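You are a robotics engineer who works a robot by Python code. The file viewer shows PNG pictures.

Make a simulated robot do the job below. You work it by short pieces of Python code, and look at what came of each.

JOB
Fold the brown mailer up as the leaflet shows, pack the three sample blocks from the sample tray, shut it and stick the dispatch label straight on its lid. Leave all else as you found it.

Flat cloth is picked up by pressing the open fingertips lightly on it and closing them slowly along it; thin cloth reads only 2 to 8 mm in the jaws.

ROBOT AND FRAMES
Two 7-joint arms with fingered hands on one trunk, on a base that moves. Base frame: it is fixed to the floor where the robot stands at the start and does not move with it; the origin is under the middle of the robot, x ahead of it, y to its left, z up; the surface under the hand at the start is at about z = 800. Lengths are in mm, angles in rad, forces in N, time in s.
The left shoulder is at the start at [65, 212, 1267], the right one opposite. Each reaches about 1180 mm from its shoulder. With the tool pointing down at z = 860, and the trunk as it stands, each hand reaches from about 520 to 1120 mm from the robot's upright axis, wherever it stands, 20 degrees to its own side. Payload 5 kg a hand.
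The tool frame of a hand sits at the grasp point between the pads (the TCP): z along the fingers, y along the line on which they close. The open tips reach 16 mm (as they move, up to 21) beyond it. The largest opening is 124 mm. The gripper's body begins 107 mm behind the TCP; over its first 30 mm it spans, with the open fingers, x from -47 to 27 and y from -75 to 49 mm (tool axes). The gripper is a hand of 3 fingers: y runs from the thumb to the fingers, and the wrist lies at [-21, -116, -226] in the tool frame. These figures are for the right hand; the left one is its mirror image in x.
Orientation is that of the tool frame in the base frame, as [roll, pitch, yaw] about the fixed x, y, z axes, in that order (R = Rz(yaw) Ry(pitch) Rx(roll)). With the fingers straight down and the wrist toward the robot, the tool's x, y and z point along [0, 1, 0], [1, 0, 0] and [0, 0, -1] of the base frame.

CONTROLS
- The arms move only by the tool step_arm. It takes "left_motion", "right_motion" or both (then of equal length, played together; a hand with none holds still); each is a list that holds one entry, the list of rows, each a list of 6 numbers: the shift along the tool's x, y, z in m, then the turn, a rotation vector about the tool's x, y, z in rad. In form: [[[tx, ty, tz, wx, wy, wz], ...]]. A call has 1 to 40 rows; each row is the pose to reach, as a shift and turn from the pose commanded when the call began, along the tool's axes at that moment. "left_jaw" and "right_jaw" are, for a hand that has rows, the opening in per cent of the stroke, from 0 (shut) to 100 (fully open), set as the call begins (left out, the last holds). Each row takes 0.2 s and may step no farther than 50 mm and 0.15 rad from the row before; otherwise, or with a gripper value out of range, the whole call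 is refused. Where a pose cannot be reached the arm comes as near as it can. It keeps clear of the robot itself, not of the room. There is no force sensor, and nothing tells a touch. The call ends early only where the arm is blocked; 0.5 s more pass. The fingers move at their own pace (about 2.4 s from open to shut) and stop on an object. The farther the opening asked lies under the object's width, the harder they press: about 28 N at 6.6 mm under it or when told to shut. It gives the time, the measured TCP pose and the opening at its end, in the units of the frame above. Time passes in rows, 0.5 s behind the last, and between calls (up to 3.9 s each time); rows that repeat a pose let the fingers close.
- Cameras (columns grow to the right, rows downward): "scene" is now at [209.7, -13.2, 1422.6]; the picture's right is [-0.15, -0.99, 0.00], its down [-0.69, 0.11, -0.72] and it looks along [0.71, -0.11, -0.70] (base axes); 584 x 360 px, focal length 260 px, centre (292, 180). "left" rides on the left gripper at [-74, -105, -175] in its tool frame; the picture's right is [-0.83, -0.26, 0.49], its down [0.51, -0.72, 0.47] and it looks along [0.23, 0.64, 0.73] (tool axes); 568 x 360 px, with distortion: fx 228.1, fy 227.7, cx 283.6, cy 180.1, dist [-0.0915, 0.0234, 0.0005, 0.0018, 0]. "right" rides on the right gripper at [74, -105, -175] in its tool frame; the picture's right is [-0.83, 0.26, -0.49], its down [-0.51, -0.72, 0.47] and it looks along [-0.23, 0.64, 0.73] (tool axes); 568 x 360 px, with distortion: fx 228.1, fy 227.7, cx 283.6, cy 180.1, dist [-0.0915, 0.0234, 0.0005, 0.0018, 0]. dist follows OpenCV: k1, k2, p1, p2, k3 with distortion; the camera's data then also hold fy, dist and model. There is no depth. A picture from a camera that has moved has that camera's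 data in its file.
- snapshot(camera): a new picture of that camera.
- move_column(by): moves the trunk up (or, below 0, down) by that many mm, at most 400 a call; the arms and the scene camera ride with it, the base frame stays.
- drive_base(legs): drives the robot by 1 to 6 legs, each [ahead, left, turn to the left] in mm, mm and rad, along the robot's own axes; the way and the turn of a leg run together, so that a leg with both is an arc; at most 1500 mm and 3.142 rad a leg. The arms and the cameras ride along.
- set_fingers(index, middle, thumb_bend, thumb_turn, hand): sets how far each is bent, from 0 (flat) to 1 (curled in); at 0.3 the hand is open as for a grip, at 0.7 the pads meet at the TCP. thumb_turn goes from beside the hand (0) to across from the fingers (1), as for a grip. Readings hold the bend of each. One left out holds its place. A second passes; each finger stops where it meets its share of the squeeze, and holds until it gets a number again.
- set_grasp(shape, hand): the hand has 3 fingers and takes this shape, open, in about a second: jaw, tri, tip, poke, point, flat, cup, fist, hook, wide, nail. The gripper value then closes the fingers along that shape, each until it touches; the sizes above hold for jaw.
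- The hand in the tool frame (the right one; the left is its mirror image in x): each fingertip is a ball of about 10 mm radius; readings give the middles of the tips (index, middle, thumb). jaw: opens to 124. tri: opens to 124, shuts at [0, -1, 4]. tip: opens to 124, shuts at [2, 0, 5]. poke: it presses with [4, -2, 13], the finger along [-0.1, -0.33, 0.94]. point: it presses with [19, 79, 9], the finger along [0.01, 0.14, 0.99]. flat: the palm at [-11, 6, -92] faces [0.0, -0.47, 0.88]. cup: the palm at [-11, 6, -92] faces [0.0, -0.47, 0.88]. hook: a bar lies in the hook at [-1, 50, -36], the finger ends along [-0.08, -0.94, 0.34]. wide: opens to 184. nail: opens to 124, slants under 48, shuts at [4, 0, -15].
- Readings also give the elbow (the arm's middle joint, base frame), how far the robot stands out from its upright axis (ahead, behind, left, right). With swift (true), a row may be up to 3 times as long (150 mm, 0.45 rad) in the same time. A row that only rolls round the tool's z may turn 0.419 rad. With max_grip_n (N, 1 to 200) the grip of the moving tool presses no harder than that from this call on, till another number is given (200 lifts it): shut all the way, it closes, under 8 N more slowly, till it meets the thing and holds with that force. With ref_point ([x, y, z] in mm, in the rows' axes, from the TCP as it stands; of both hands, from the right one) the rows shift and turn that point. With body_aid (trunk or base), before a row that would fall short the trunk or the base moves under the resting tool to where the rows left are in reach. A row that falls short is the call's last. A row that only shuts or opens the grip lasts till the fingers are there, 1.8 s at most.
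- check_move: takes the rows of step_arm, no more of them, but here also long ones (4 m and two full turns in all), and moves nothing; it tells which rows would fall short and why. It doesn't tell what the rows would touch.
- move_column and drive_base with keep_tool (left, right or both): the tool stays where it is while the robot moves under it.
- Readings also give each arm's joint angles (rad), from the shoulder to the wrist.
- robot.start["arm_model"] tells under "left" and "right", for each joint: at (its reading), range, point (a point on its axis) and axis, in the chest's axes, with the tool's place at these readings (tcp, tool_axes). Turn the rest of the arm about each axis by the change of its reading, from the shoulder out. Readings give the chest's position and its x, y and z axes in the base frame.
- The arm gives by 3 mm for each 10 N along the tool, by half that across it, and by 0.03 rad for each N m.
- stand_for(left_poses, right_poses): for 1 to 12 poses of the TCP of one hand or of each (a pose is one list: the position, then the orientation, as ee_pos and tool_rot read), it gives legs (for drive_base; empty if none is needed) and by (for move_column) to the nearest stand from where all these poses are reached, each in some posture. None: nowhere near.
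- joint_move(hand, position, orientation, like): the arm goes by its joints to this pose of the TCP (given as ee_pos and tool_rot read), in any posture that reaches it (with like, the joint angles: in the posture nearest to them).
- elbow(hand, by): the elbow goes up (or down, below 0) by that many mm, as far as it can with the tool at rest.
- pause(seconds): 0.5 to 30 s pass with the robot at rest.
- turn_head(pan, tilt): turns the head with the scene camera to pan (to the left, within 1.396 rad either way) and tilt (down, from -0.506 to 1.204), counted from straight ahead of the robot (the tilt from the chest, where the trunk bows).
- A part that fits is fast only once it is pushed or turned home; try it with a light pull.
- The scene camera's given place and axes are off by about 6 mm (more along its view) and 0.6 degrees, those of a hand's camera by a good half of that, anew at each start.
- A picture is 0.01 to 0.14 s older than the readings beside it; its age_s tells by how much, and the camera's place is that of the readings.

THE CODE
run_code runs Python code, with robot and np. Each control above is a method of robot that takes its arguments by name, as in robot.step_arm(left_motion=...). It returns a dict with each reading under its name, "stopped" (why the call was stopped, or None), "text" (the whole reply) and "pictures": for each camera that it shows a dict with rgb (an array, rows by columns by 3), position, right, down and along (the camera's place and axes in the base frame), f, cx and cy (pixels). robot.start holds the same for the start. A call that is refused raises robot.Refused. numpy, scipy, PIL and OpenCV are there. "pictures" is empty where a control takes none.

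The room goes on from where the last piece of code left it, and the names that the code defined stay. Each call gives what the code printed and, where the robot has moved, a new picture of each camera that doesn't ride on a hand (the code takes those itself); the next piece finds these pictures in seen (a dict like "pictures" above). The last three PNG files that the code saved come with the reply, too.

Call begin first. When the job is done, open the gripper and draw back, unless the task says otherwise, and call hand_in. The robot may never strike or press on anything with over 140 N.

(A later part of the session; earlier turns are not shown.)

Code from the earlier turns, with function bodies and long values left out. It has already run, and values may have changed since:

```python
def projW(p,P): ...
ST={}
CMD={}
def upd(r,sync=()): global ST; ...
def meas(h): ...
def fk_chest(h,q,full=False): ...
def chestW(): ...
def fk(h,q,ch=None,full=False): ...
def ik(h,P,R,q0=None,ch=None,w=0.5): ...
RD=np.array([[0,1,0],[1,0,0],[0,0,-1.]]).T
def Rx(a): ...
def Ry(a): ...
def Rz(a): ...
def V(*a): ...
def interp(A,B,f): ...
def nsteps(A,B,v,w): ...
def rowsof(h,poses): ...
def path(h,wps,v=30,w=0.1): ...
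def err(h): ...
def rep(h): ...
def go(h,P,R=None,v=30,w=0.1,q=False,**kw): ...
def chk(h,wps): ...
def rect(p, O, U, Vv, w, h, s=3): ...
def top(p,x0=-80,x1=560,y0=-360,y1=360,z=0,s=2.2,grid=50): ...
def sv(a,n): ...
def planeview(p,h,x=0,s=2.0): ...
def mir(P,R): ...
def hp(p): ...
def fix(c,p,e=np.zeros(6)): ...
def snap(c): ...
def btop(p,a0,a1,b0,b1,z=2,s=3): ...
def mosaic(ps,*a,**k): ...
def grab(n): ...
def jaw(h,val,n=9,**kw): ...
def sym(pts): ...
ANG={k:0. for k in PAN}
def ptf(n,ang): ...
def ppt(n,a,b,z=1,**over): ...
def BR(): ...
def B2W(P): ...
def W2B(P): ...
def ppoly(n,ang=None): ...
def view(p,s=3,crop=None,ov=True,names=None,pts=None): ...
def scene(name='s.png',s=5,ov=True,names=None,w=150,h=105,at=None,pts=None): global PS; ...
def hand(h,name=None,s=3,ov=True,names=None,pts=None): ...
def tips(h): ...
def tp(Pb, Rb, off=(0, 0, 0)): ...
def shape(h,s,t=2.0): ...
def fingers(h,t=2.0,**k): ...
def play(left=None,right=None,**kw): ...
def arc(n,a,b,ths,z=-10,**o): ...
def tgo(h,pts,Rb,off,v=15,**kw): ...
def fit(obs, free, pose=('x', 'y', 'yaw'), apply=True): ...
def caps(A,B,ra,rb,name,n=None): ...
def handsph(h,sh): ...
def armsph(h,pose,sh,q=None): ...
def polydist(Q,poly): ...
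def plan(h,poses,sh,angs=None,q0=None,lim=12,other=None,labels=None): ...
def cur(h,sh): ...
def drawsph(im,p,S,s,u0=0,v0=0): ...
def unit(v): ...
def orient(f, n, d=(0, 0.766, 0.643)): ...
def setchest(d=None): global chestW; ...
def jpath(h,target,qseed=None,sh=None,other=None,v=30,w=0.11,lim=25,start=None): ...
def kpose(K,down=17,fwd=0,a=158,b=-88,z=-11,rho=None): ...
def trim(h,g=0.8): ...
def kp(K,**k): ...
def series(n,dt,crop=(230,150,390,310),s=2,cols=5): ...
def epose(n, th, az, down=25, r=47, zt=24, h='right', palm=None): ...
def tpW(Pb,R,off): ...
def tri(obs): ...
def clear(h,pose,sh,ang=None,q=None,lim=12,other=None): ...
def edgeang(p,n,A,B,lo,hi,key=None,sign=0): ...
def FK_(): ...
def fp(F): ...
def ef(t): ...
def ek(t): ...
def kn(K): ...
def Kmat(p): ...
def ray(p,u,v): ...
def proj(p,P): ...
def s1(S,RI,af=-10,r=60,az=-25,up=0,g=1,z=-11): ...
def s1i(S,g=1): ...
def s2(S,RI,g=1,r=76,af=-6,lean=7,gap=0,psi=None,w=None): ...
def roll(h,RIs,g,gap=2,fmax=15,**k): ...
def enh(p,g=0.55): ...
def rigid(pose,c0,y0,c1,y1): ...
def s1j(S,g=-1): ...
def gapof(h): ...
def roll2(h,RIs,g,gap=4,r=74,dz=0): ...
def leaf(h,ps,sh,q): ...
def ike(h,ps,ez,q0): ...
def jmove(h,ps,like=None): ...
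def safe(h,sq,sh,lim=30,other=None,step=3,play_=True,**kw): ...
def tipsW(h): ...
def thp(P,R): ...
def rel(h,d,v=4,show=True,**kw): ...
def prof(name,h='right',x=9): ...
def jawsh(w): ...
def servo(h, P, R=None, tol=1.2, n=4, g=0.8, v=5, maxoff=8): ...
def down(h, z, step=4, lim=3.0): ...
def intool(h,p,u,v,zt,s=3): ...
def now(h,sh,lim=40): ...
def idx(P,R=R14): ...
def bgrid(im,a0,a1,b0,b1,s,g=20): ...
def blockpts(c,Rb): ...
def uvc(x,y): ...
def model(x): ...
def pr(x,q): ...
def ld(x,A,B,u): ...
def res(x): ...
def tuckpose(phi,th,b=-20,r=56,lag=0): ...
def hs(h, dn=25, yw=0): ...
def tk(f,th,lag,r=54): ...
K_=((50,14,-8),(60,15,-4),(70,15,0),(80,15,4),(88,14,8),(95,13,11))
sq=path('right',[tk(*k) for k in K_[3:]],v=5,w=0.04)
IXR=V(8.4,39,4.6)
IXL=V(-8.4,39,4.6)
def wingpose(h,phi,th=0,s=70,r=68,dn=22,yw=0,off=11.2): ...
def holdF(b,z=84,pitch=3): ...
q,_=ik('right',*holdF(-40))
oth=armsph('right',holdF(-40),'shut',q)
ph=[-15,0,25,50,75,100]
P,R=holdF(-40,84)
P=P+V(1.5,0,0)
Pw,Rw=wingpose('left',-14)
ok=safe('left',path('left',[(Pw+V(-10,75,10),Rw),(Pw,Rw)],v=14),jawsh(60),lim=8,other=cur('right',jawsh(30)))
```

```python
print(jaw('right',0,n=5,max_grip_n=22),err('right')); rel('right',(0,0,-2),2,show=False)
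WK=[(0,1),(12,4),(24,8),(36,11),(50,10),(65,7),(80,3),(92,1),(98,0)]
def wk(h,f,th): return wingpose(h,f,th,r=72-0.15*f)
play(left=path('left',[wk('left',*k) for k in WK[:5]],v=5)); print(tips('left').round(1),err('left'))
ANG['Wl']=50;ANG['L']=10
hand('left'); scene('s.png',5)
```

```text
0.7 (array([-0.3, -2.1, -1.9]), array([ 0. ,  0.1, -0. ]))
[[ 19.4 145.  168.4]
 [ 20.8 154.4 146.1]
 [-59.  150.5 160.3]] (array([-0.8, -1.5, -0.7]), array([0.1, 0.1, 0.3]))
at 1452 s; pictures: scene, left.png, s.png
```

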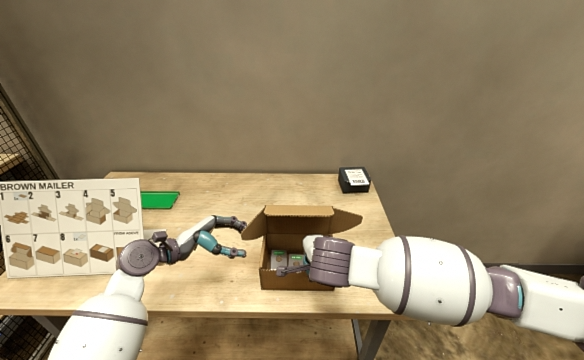

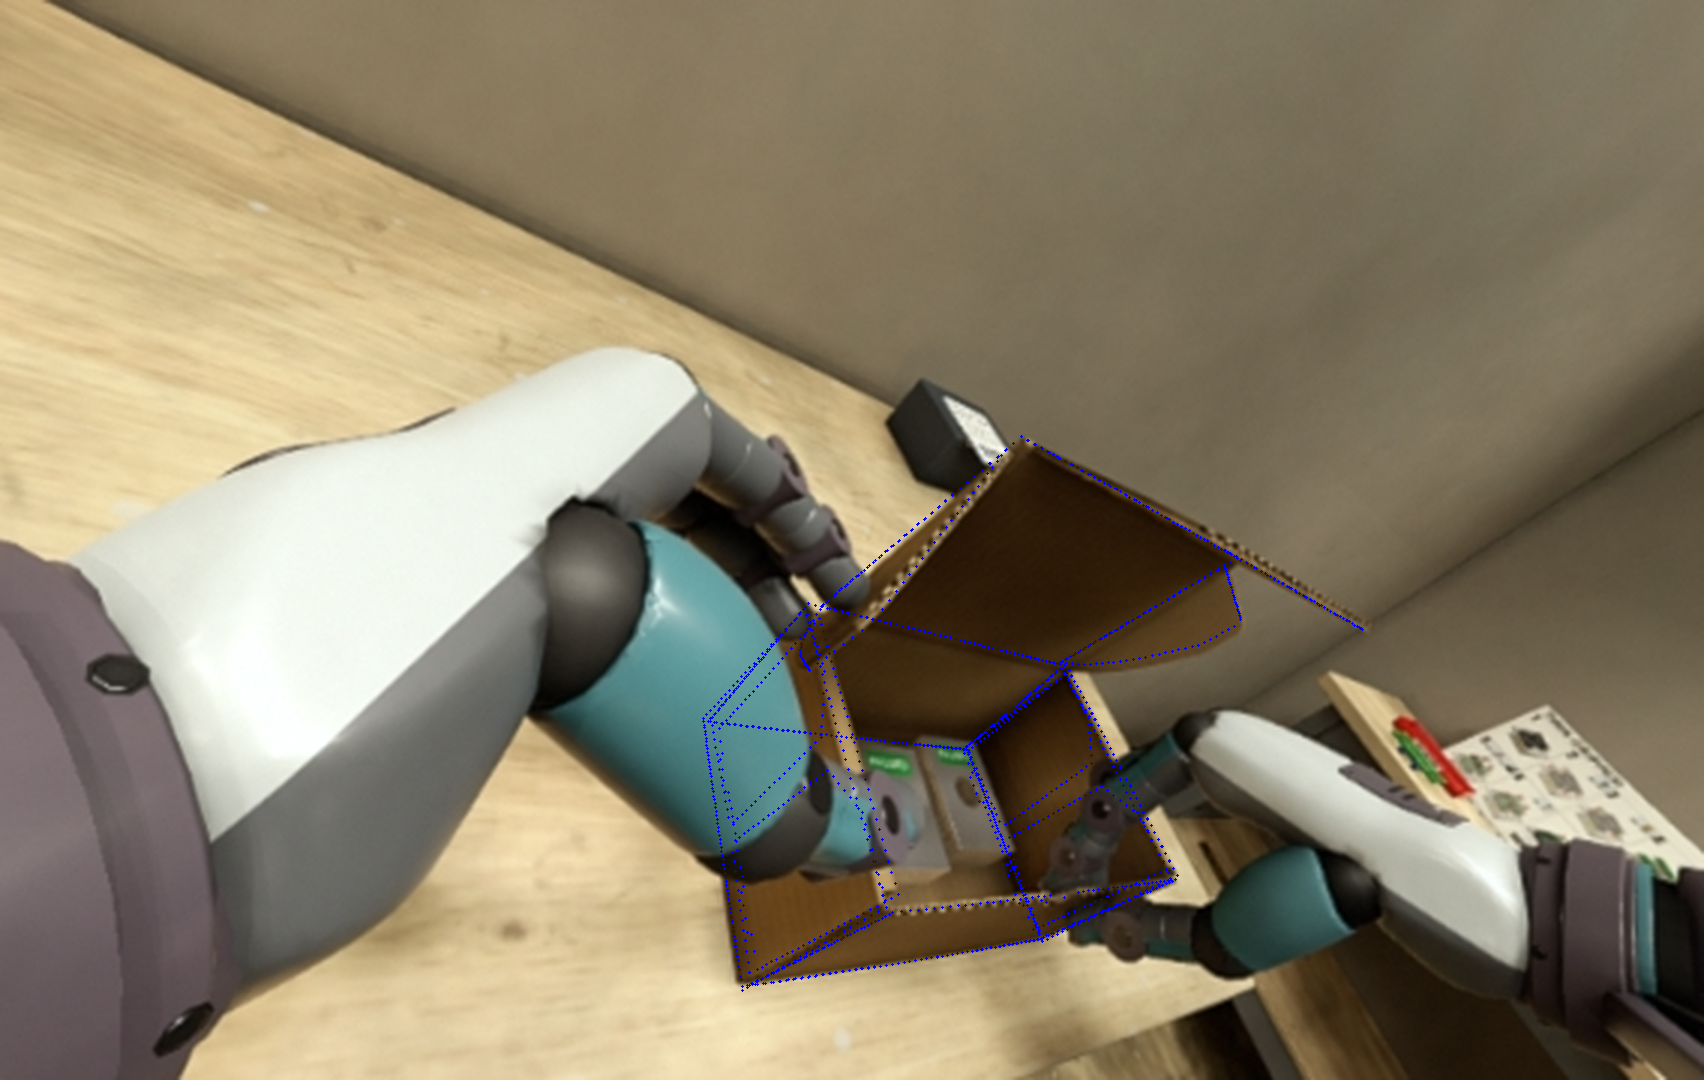

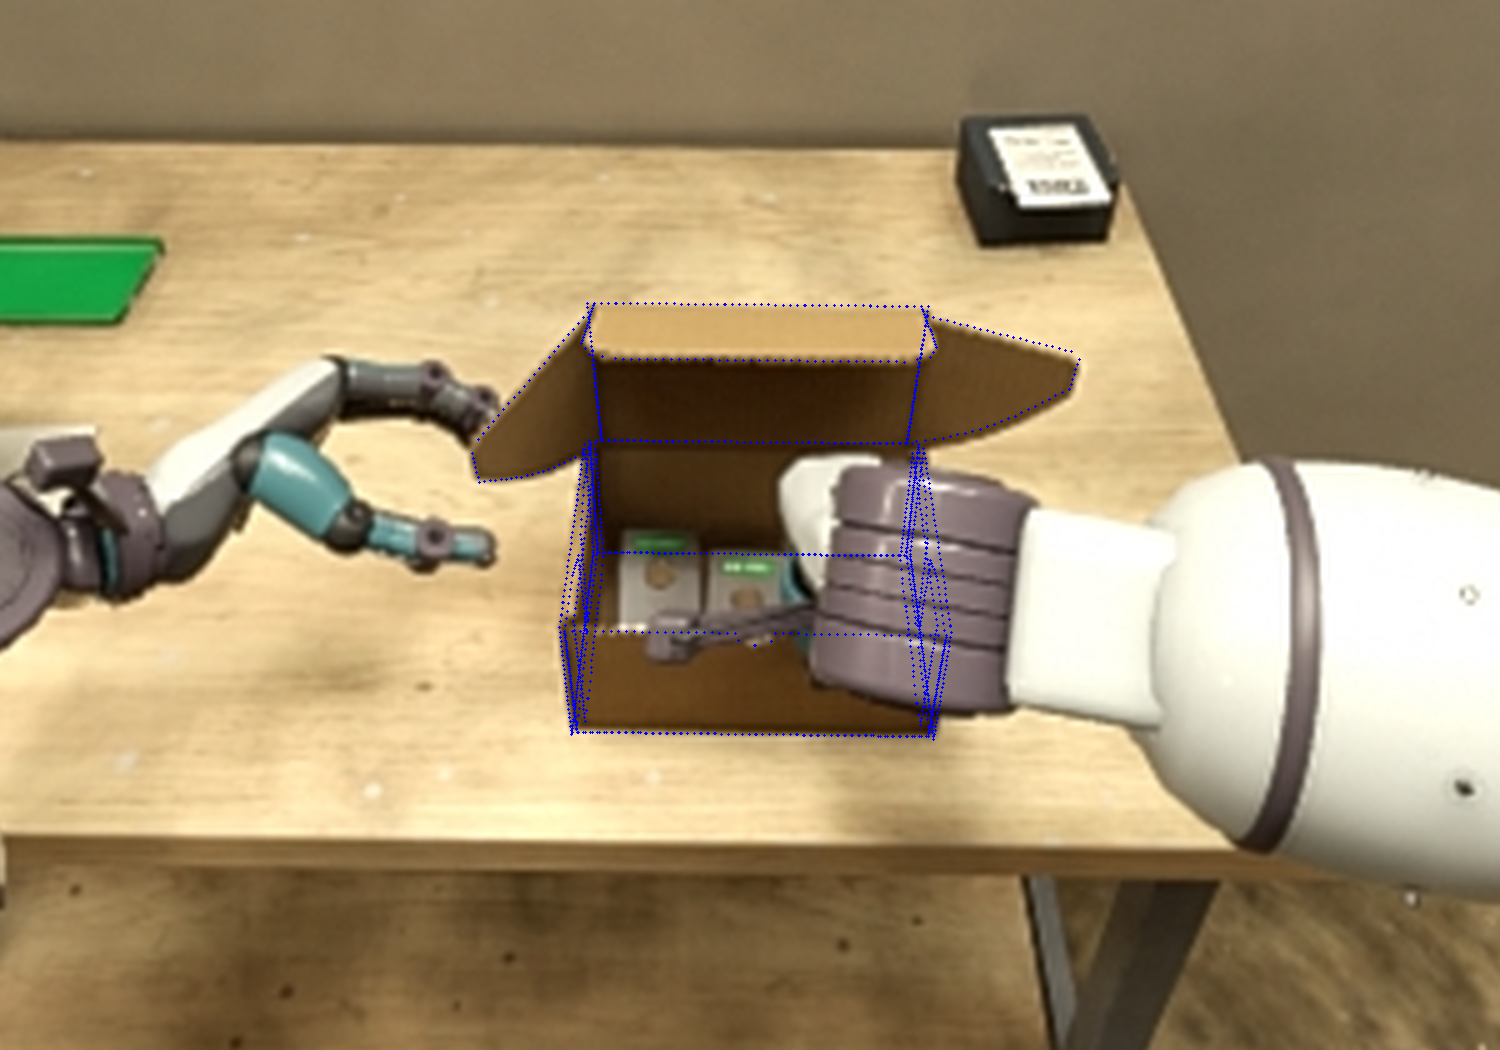

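```python
play(left=path('left',[wk('left',*k) for k in WK[5:8]],v=5)); print(tips('left').round(1),err('left'))
ANG['Wl']=92;ANG['L']=1
scene('s1.png',5)
play(left=path('left',[wk('left',*k) for k in ((75,1),(58,1))],v=6)); rel('left',(0,70,0),12)
ANG['Wl']=57
hand('left'); scene('s.png',5)
```

```text
[[ 13.1 104.1 175.2]
 [ 13.6 113.3 154.7]
 [-66.2 109.6 168.9]] (array([-2.3, -1.6,  0.3]), array([0.1, 0.1, 0.2]))
left [[151.5, 87.2, 175.0], [151.2, 95.5, 153.2], [71.2, 91.8, 167.2]] err [-0.6  1.7 -1. ]
at 1458 s; pictures: scene, s1.png, left.png, s.png
```

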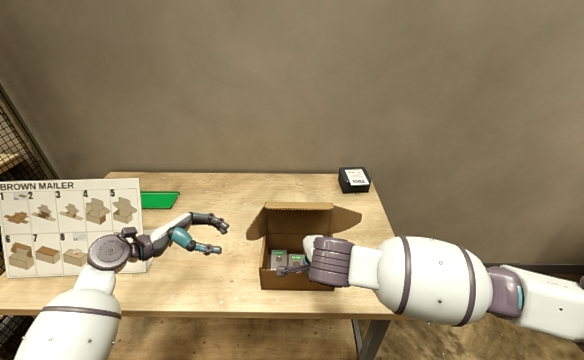

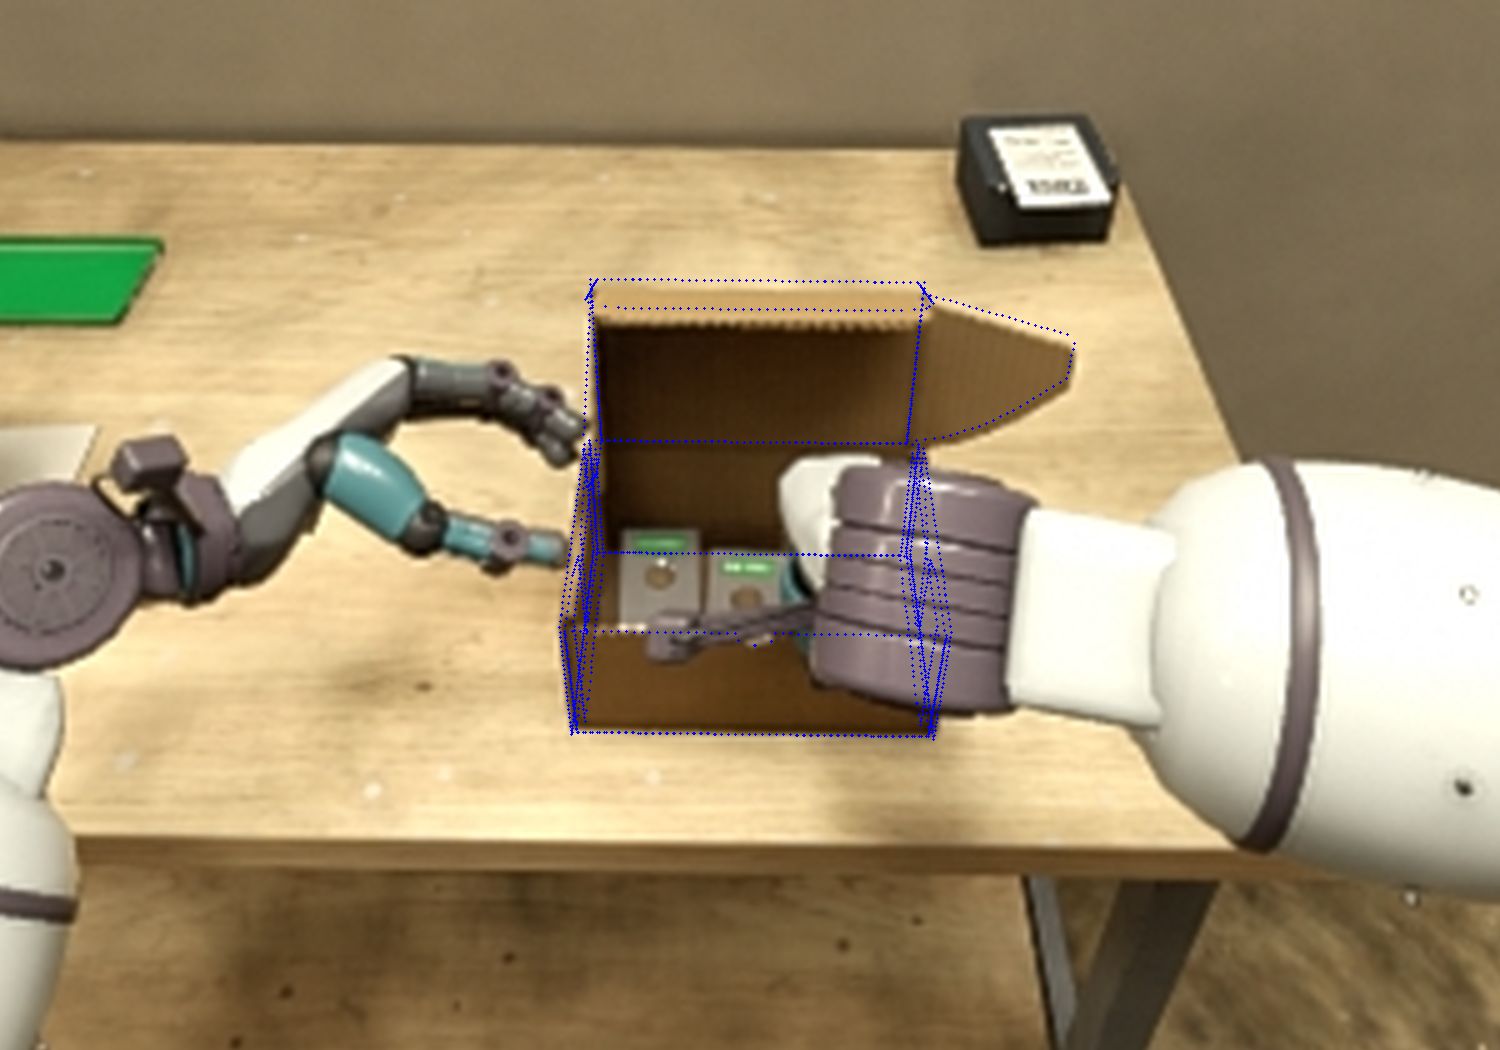

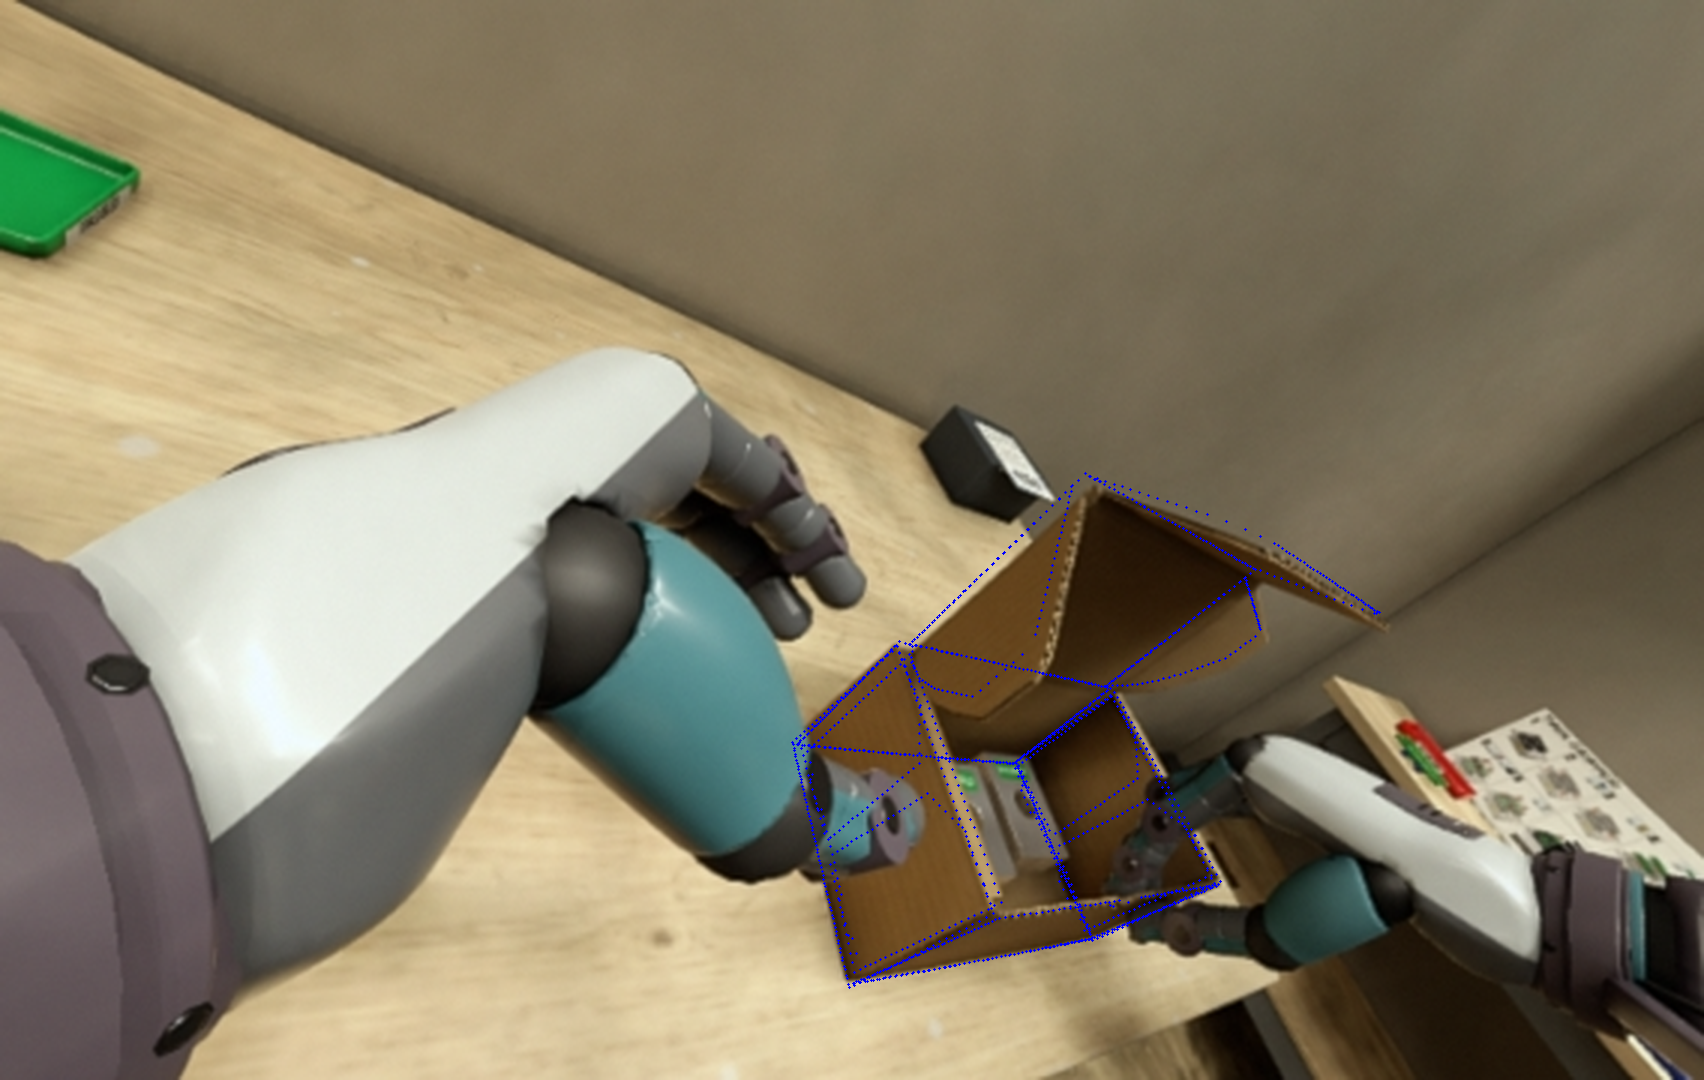

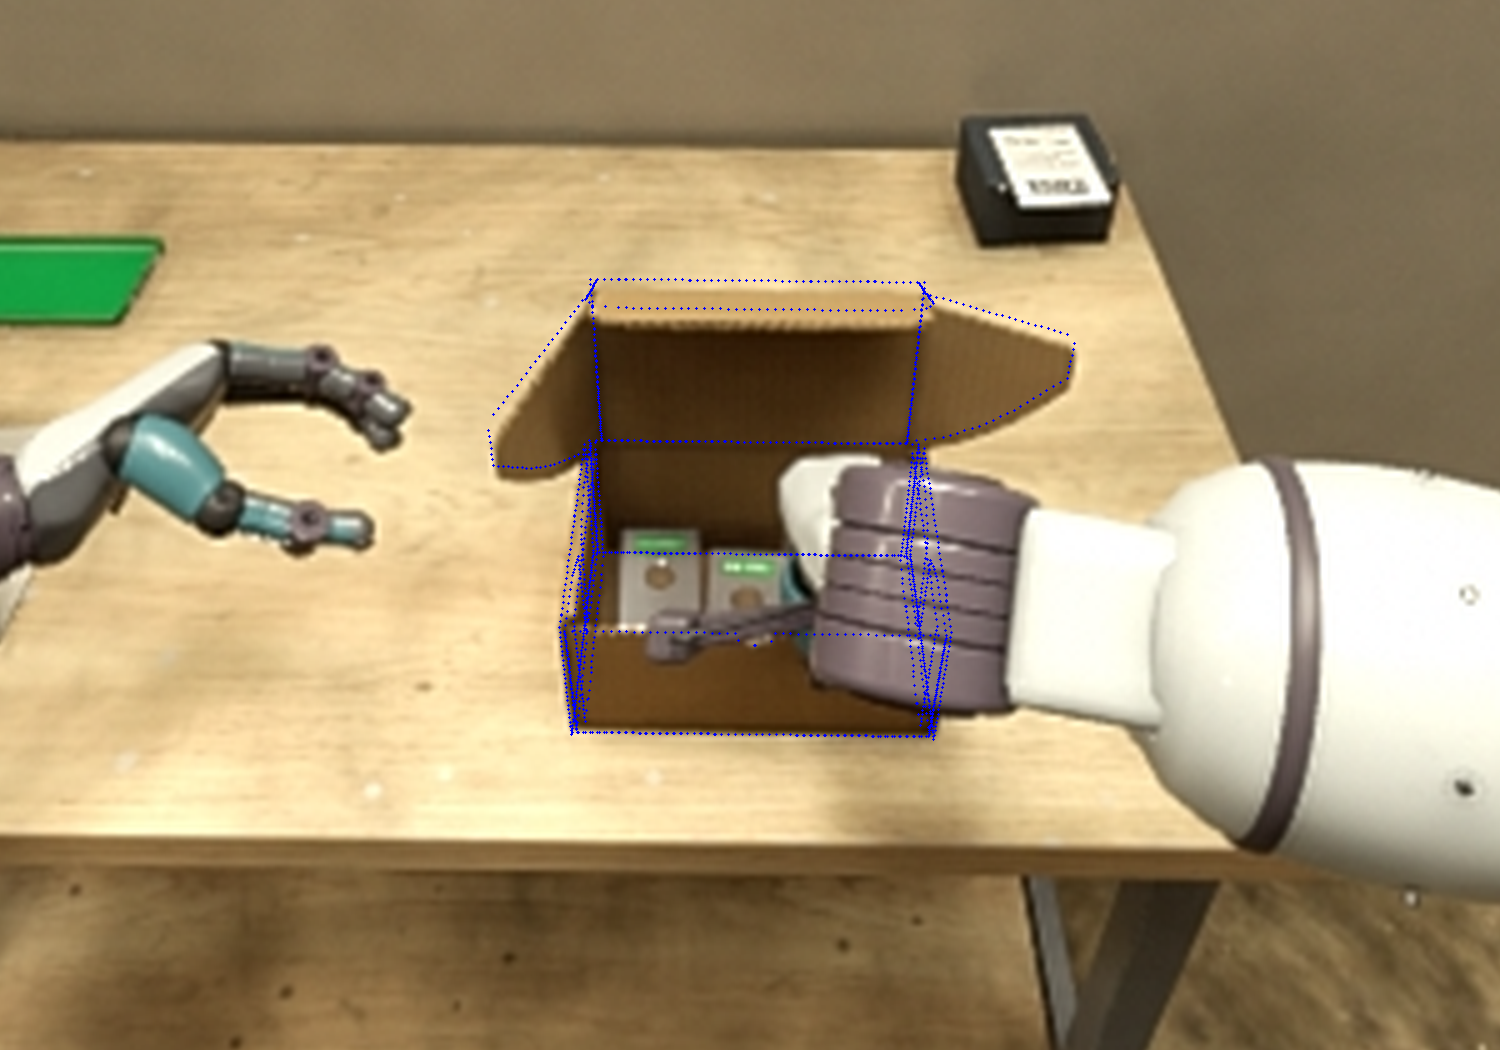

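```python
ANG['Wl']=61; ANG['L']=4
jaw('right',24,n=4,max_grip_n=200); rel('right',(0,0,75),12,show=False)
ok=safe('right',path('right',[(V(60,-300,200),Rx(35)@RD),tp((-10,-270,200),hs('right',22))],v=18,w=0.09),jawsh(30),lim=18)
jaw('right',48,n=3)
if ok:
    Pw,Rw=wingpose('right',-14,4)
    ok=safe('right',path('right',[(Pw+V(-10,-75,10),Rw),(Pw,Rw)],v=14),jawsh(60),lim=8)
jaw('left',24,n=3)
P,R=holdF(35,84); P=P+V(1.5,0,0)
ok=safe('left',path('left',[(V(45,40,185),Rx(-45)@RD),(P+V(0,0,70),R)],v=18,w=0.09),jawsh(30),lim=15,other=cur('right',jawsh(60)))
if ok:
    servo('left',P+V(0,0,40),R); print(down('left',P[2],step=8,lim=4)); servo('left',P,R); print(tips('left').round(1))
hand('right'); scene('s.png',5)
```

```text
0 / 15 [  58. -180.  167.] e0 T/mid1:14
NOT PLAYED
  9 / 14 [ 52. -32. 170.] e0 OTHER:cam/cam:9 Wl/mid2:11
  12 / 14 [ 56. -76. 161.] e0 OTHER:wrist/cam:-14
  13 / 14 [ 57. -90. 158.] e0 OTHER:cam/wrist:-33
left hand would fall short: row 14 (row 14: the arm would meet the other arm; short by 15.0 mm and 0.087 rad; the last pose is in reach with the trunk moved by -50.0 mm; with body_aid the robot looks for a place from which the rows are in reach)
left fingertips at the last pose, as now bent (base frame): [[928.0, 233.0, 953.0], [951.0, 237.0, 953.0], [926.0, 282.0, 951.0]]
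NOT PLAYED
at 1465 s; pictures: scene, right.png, s.png
```

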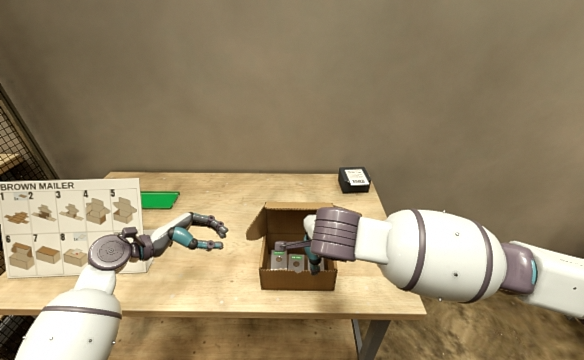

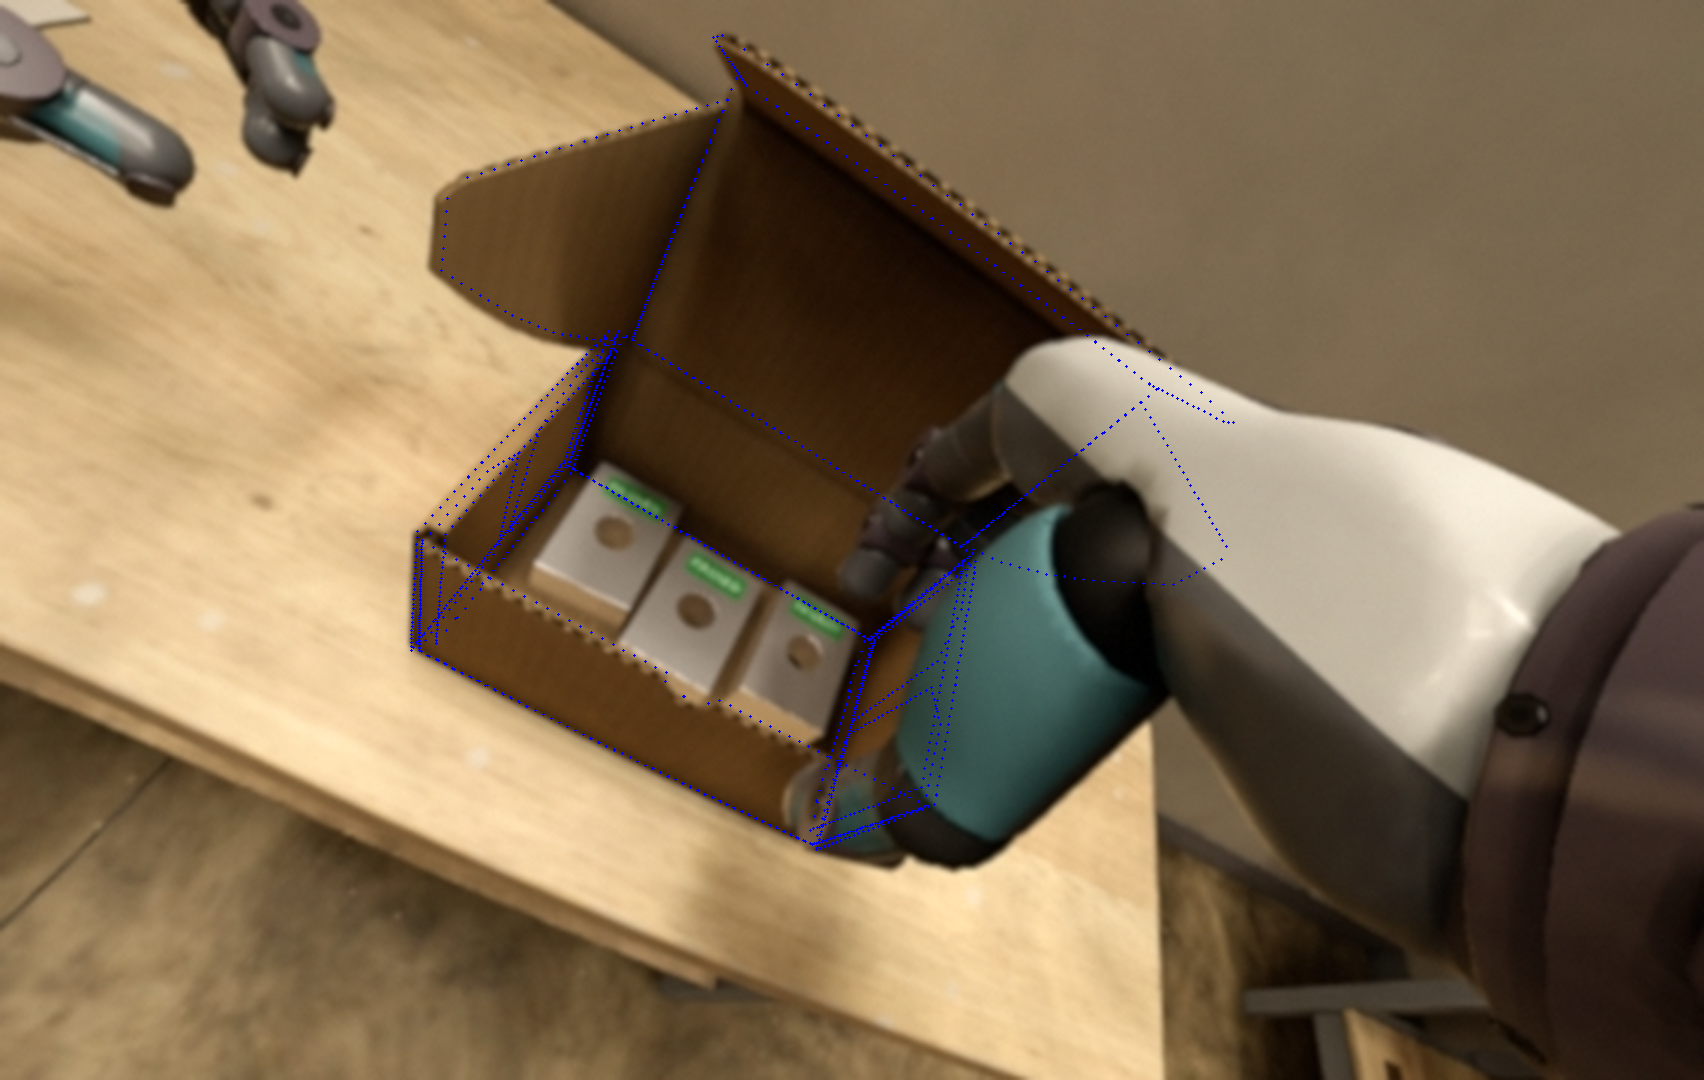

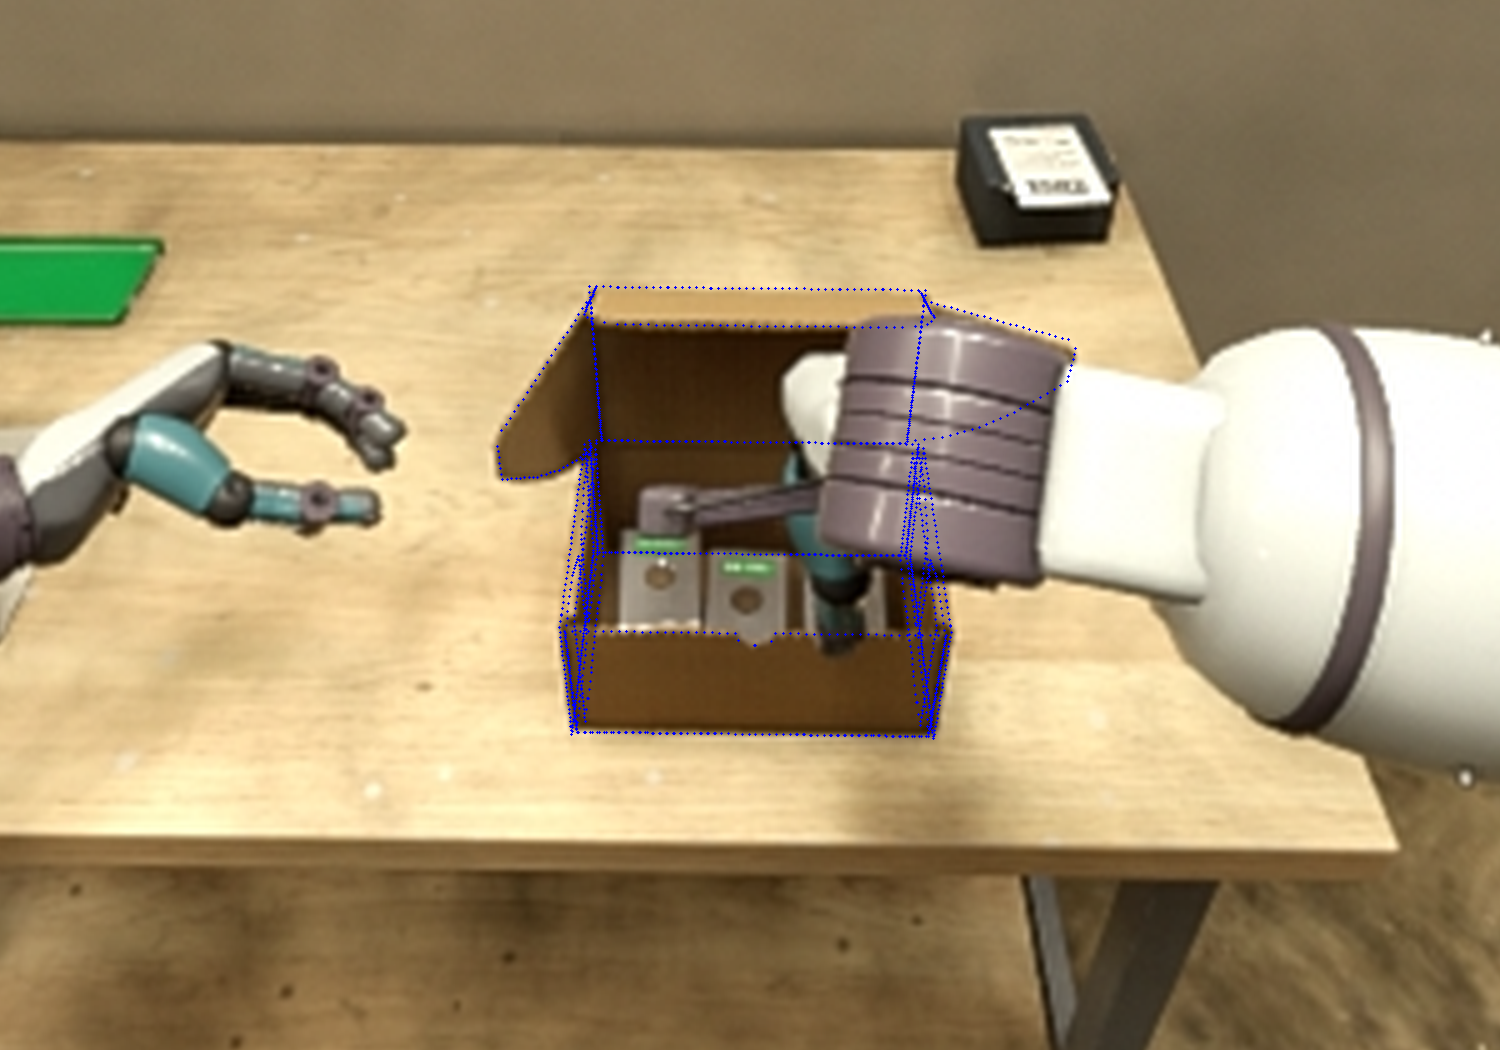

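```python
rel('right',(-28,-10,-5),10,show=False)
ok=safe('right',path('right',[(V(45,-300,180),Rx(35)@RD),tp((-10,-270,200),hs('right',22))],v=18,w=0.09),jawsh(60),lim=18)
if ok:
    Pw,Rw=wingpose('right',-14,4)
    ok=safe('right',path('right',[(Pw+V(-10,-75,10),Rw),(Pw,Rw)],v=14),jawsh(60),lim=8)
P,R=holdF(35,84); P=P+V(1.5,0,0)
if ok: ok=safe('left',path('left',[(V(30,60,175),Rx(-45)@RD),(P+V(-15,20,60),R),(P+V(0,0,55),R)],v=18,w=0.09),jawsh(30),lim=14,other=cur('right',jawsh(60)))
if ok:
    servo('left',P+V(0,0,40),R); print(down('left',P[2],step=8,lim=4)); servo('left',P,R); print(tips('left').round(1))
hand('right'); scene('s.png',5)
```

```text
right P [ 113.1 -394.4  198.7] err [-1.9  0.6 -1.3] [0.1 0.1 0.1] w 58.8 q [0.735, 1.204, -0.784, 1.738, 2.522, -0.445, -0.12]
elbow [-398. -763.  376.]
right P [ 181.8 -293.7  167. ] err [-1.5 -0.5 -1.9] [0.1 0.1 0.1] w 58.8 q [0.958, 0.997, -0.997, 1.635, 2.286, -0.351, 0.077]
elbow [-315. -714.  327.]
  9 / 16 [ 37. -12. 160.] e0 Wl/mid2:10
NOT PLAYED
at 1472 s; pictures: scene, right.png, s.png
```

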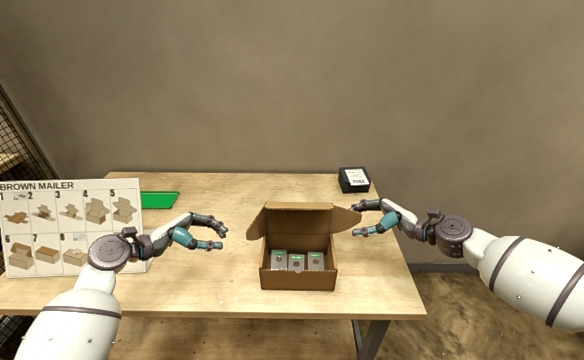

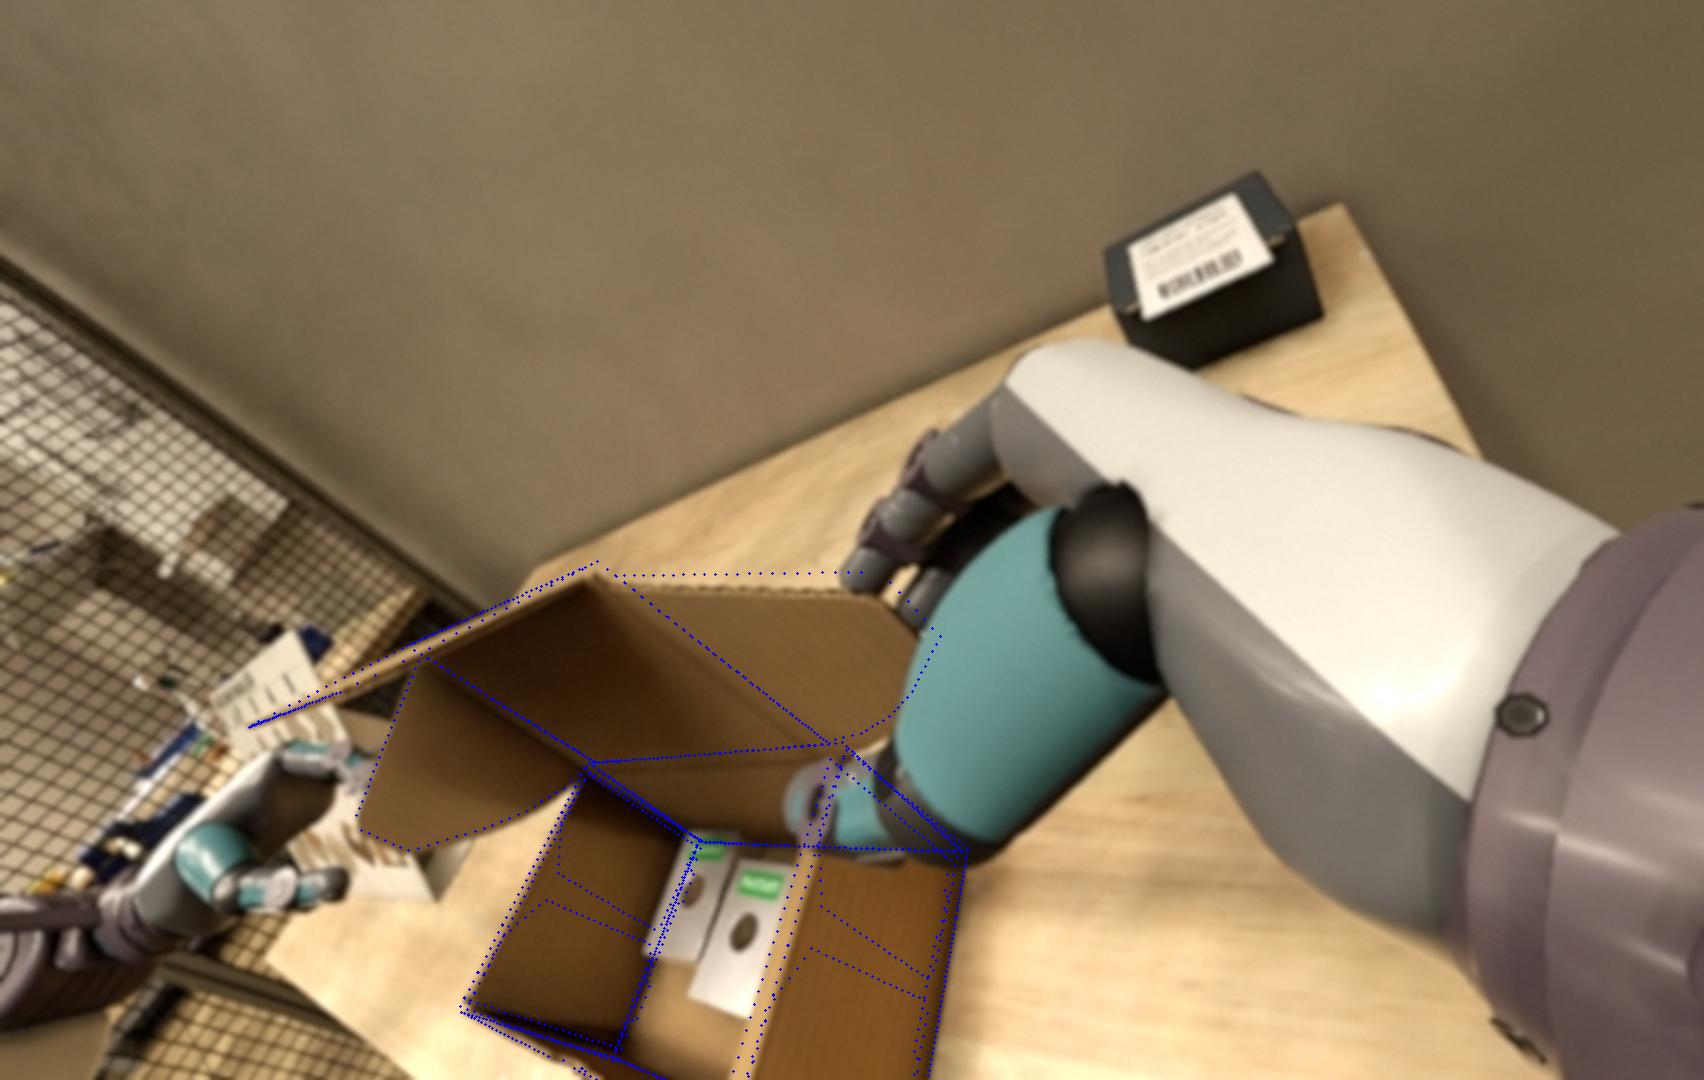

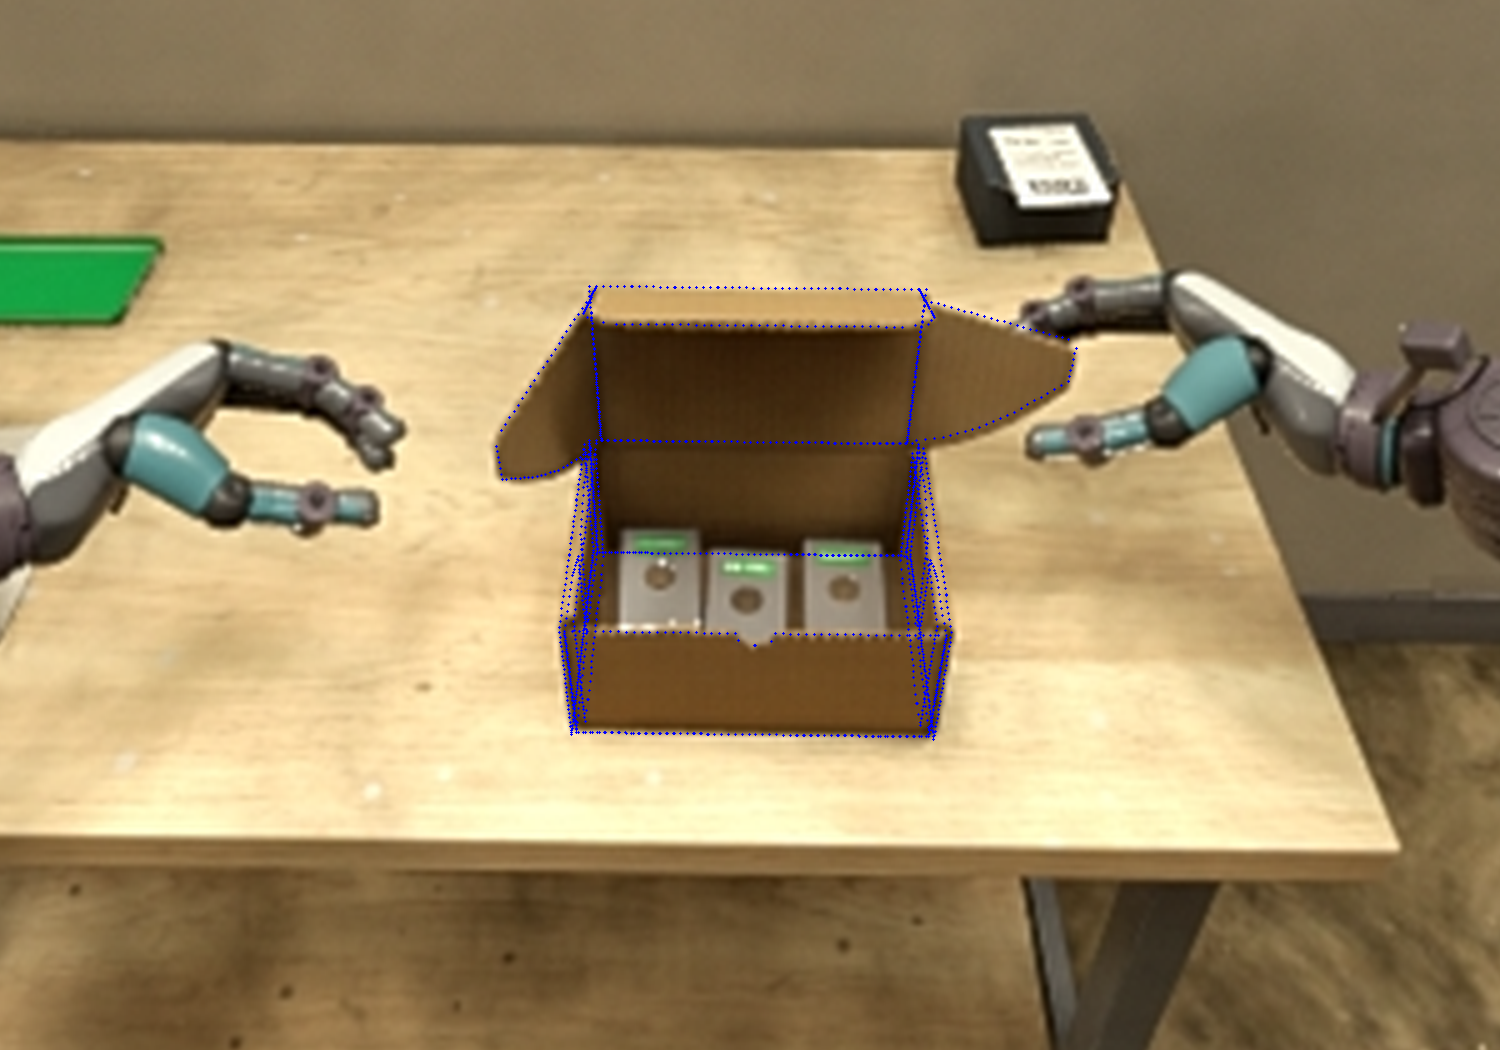

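```python
P,R=holdF(35,84); P=P+V(1.5,0,0)
ok=safe('left',path('left',[(V(18,60,175),Rx(-45)@RD),(V(20,-50,148),R),(P+V(0,0,55),R)],v=18,w=0.09),jawsh(30),lim=14,other=cur('right',jawsh(60)))
if ok:
    servo('left',P+V(0,0,40),R); print(down('left',P[2],step=8,lim=4)); servo('left',P,R); print(tips('left').round(1))
    print(jaw('left',0,n=5,max_grip_n=22),err('left')); rel('left',(0,0,-2),2,show=False)
    WKR=[(0,4),(12,5),(24,8),(36,11),(50,10),(65,7),(80,4),(92,3)]
    play(right=path('right',[wk('right',*k) for k in WKR[:5]],v=5)); print(tips('right').round(1),err('right'))
    ANG['Wr']=50;ANG['L']=10
hand('right'); scene('s.png',5)
```

```text
left P [ 57.8 -92.3 141.7] err [ 0.8 -2.3 -1.3] [0.1 0.3 0.1] w 28.2 q [0.716, 0.33, -0.695, 2.128, 0.082, -1.717, 0.759]
elbow [-300.  229.  133.]
left servo e [0.6 0.3 0. ] off [0.8 1.8 1.4]
True
left servo e [-0.1 -0.1  0.6] off [0.8 1.9 1.4]
[[-44.2  27.1  85.7]
 [-43.5  49.9  84.1]
 [-93.9  35.3  83.5]]
0.7 (array([-1. , -2.3, -1.1]), array([-0. ,  0.2,  0. ]))
[[  20.  -149.5  168.1]
 [  19.2 -158.9  144.8]
 [ -60.4 -154.8  160.5]] (array([-0.7, -2.5, -0.8]), array([ 0. ,  0.2, -0. ]))
at 1489 s; pictures: scene, right.png, s.png
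```

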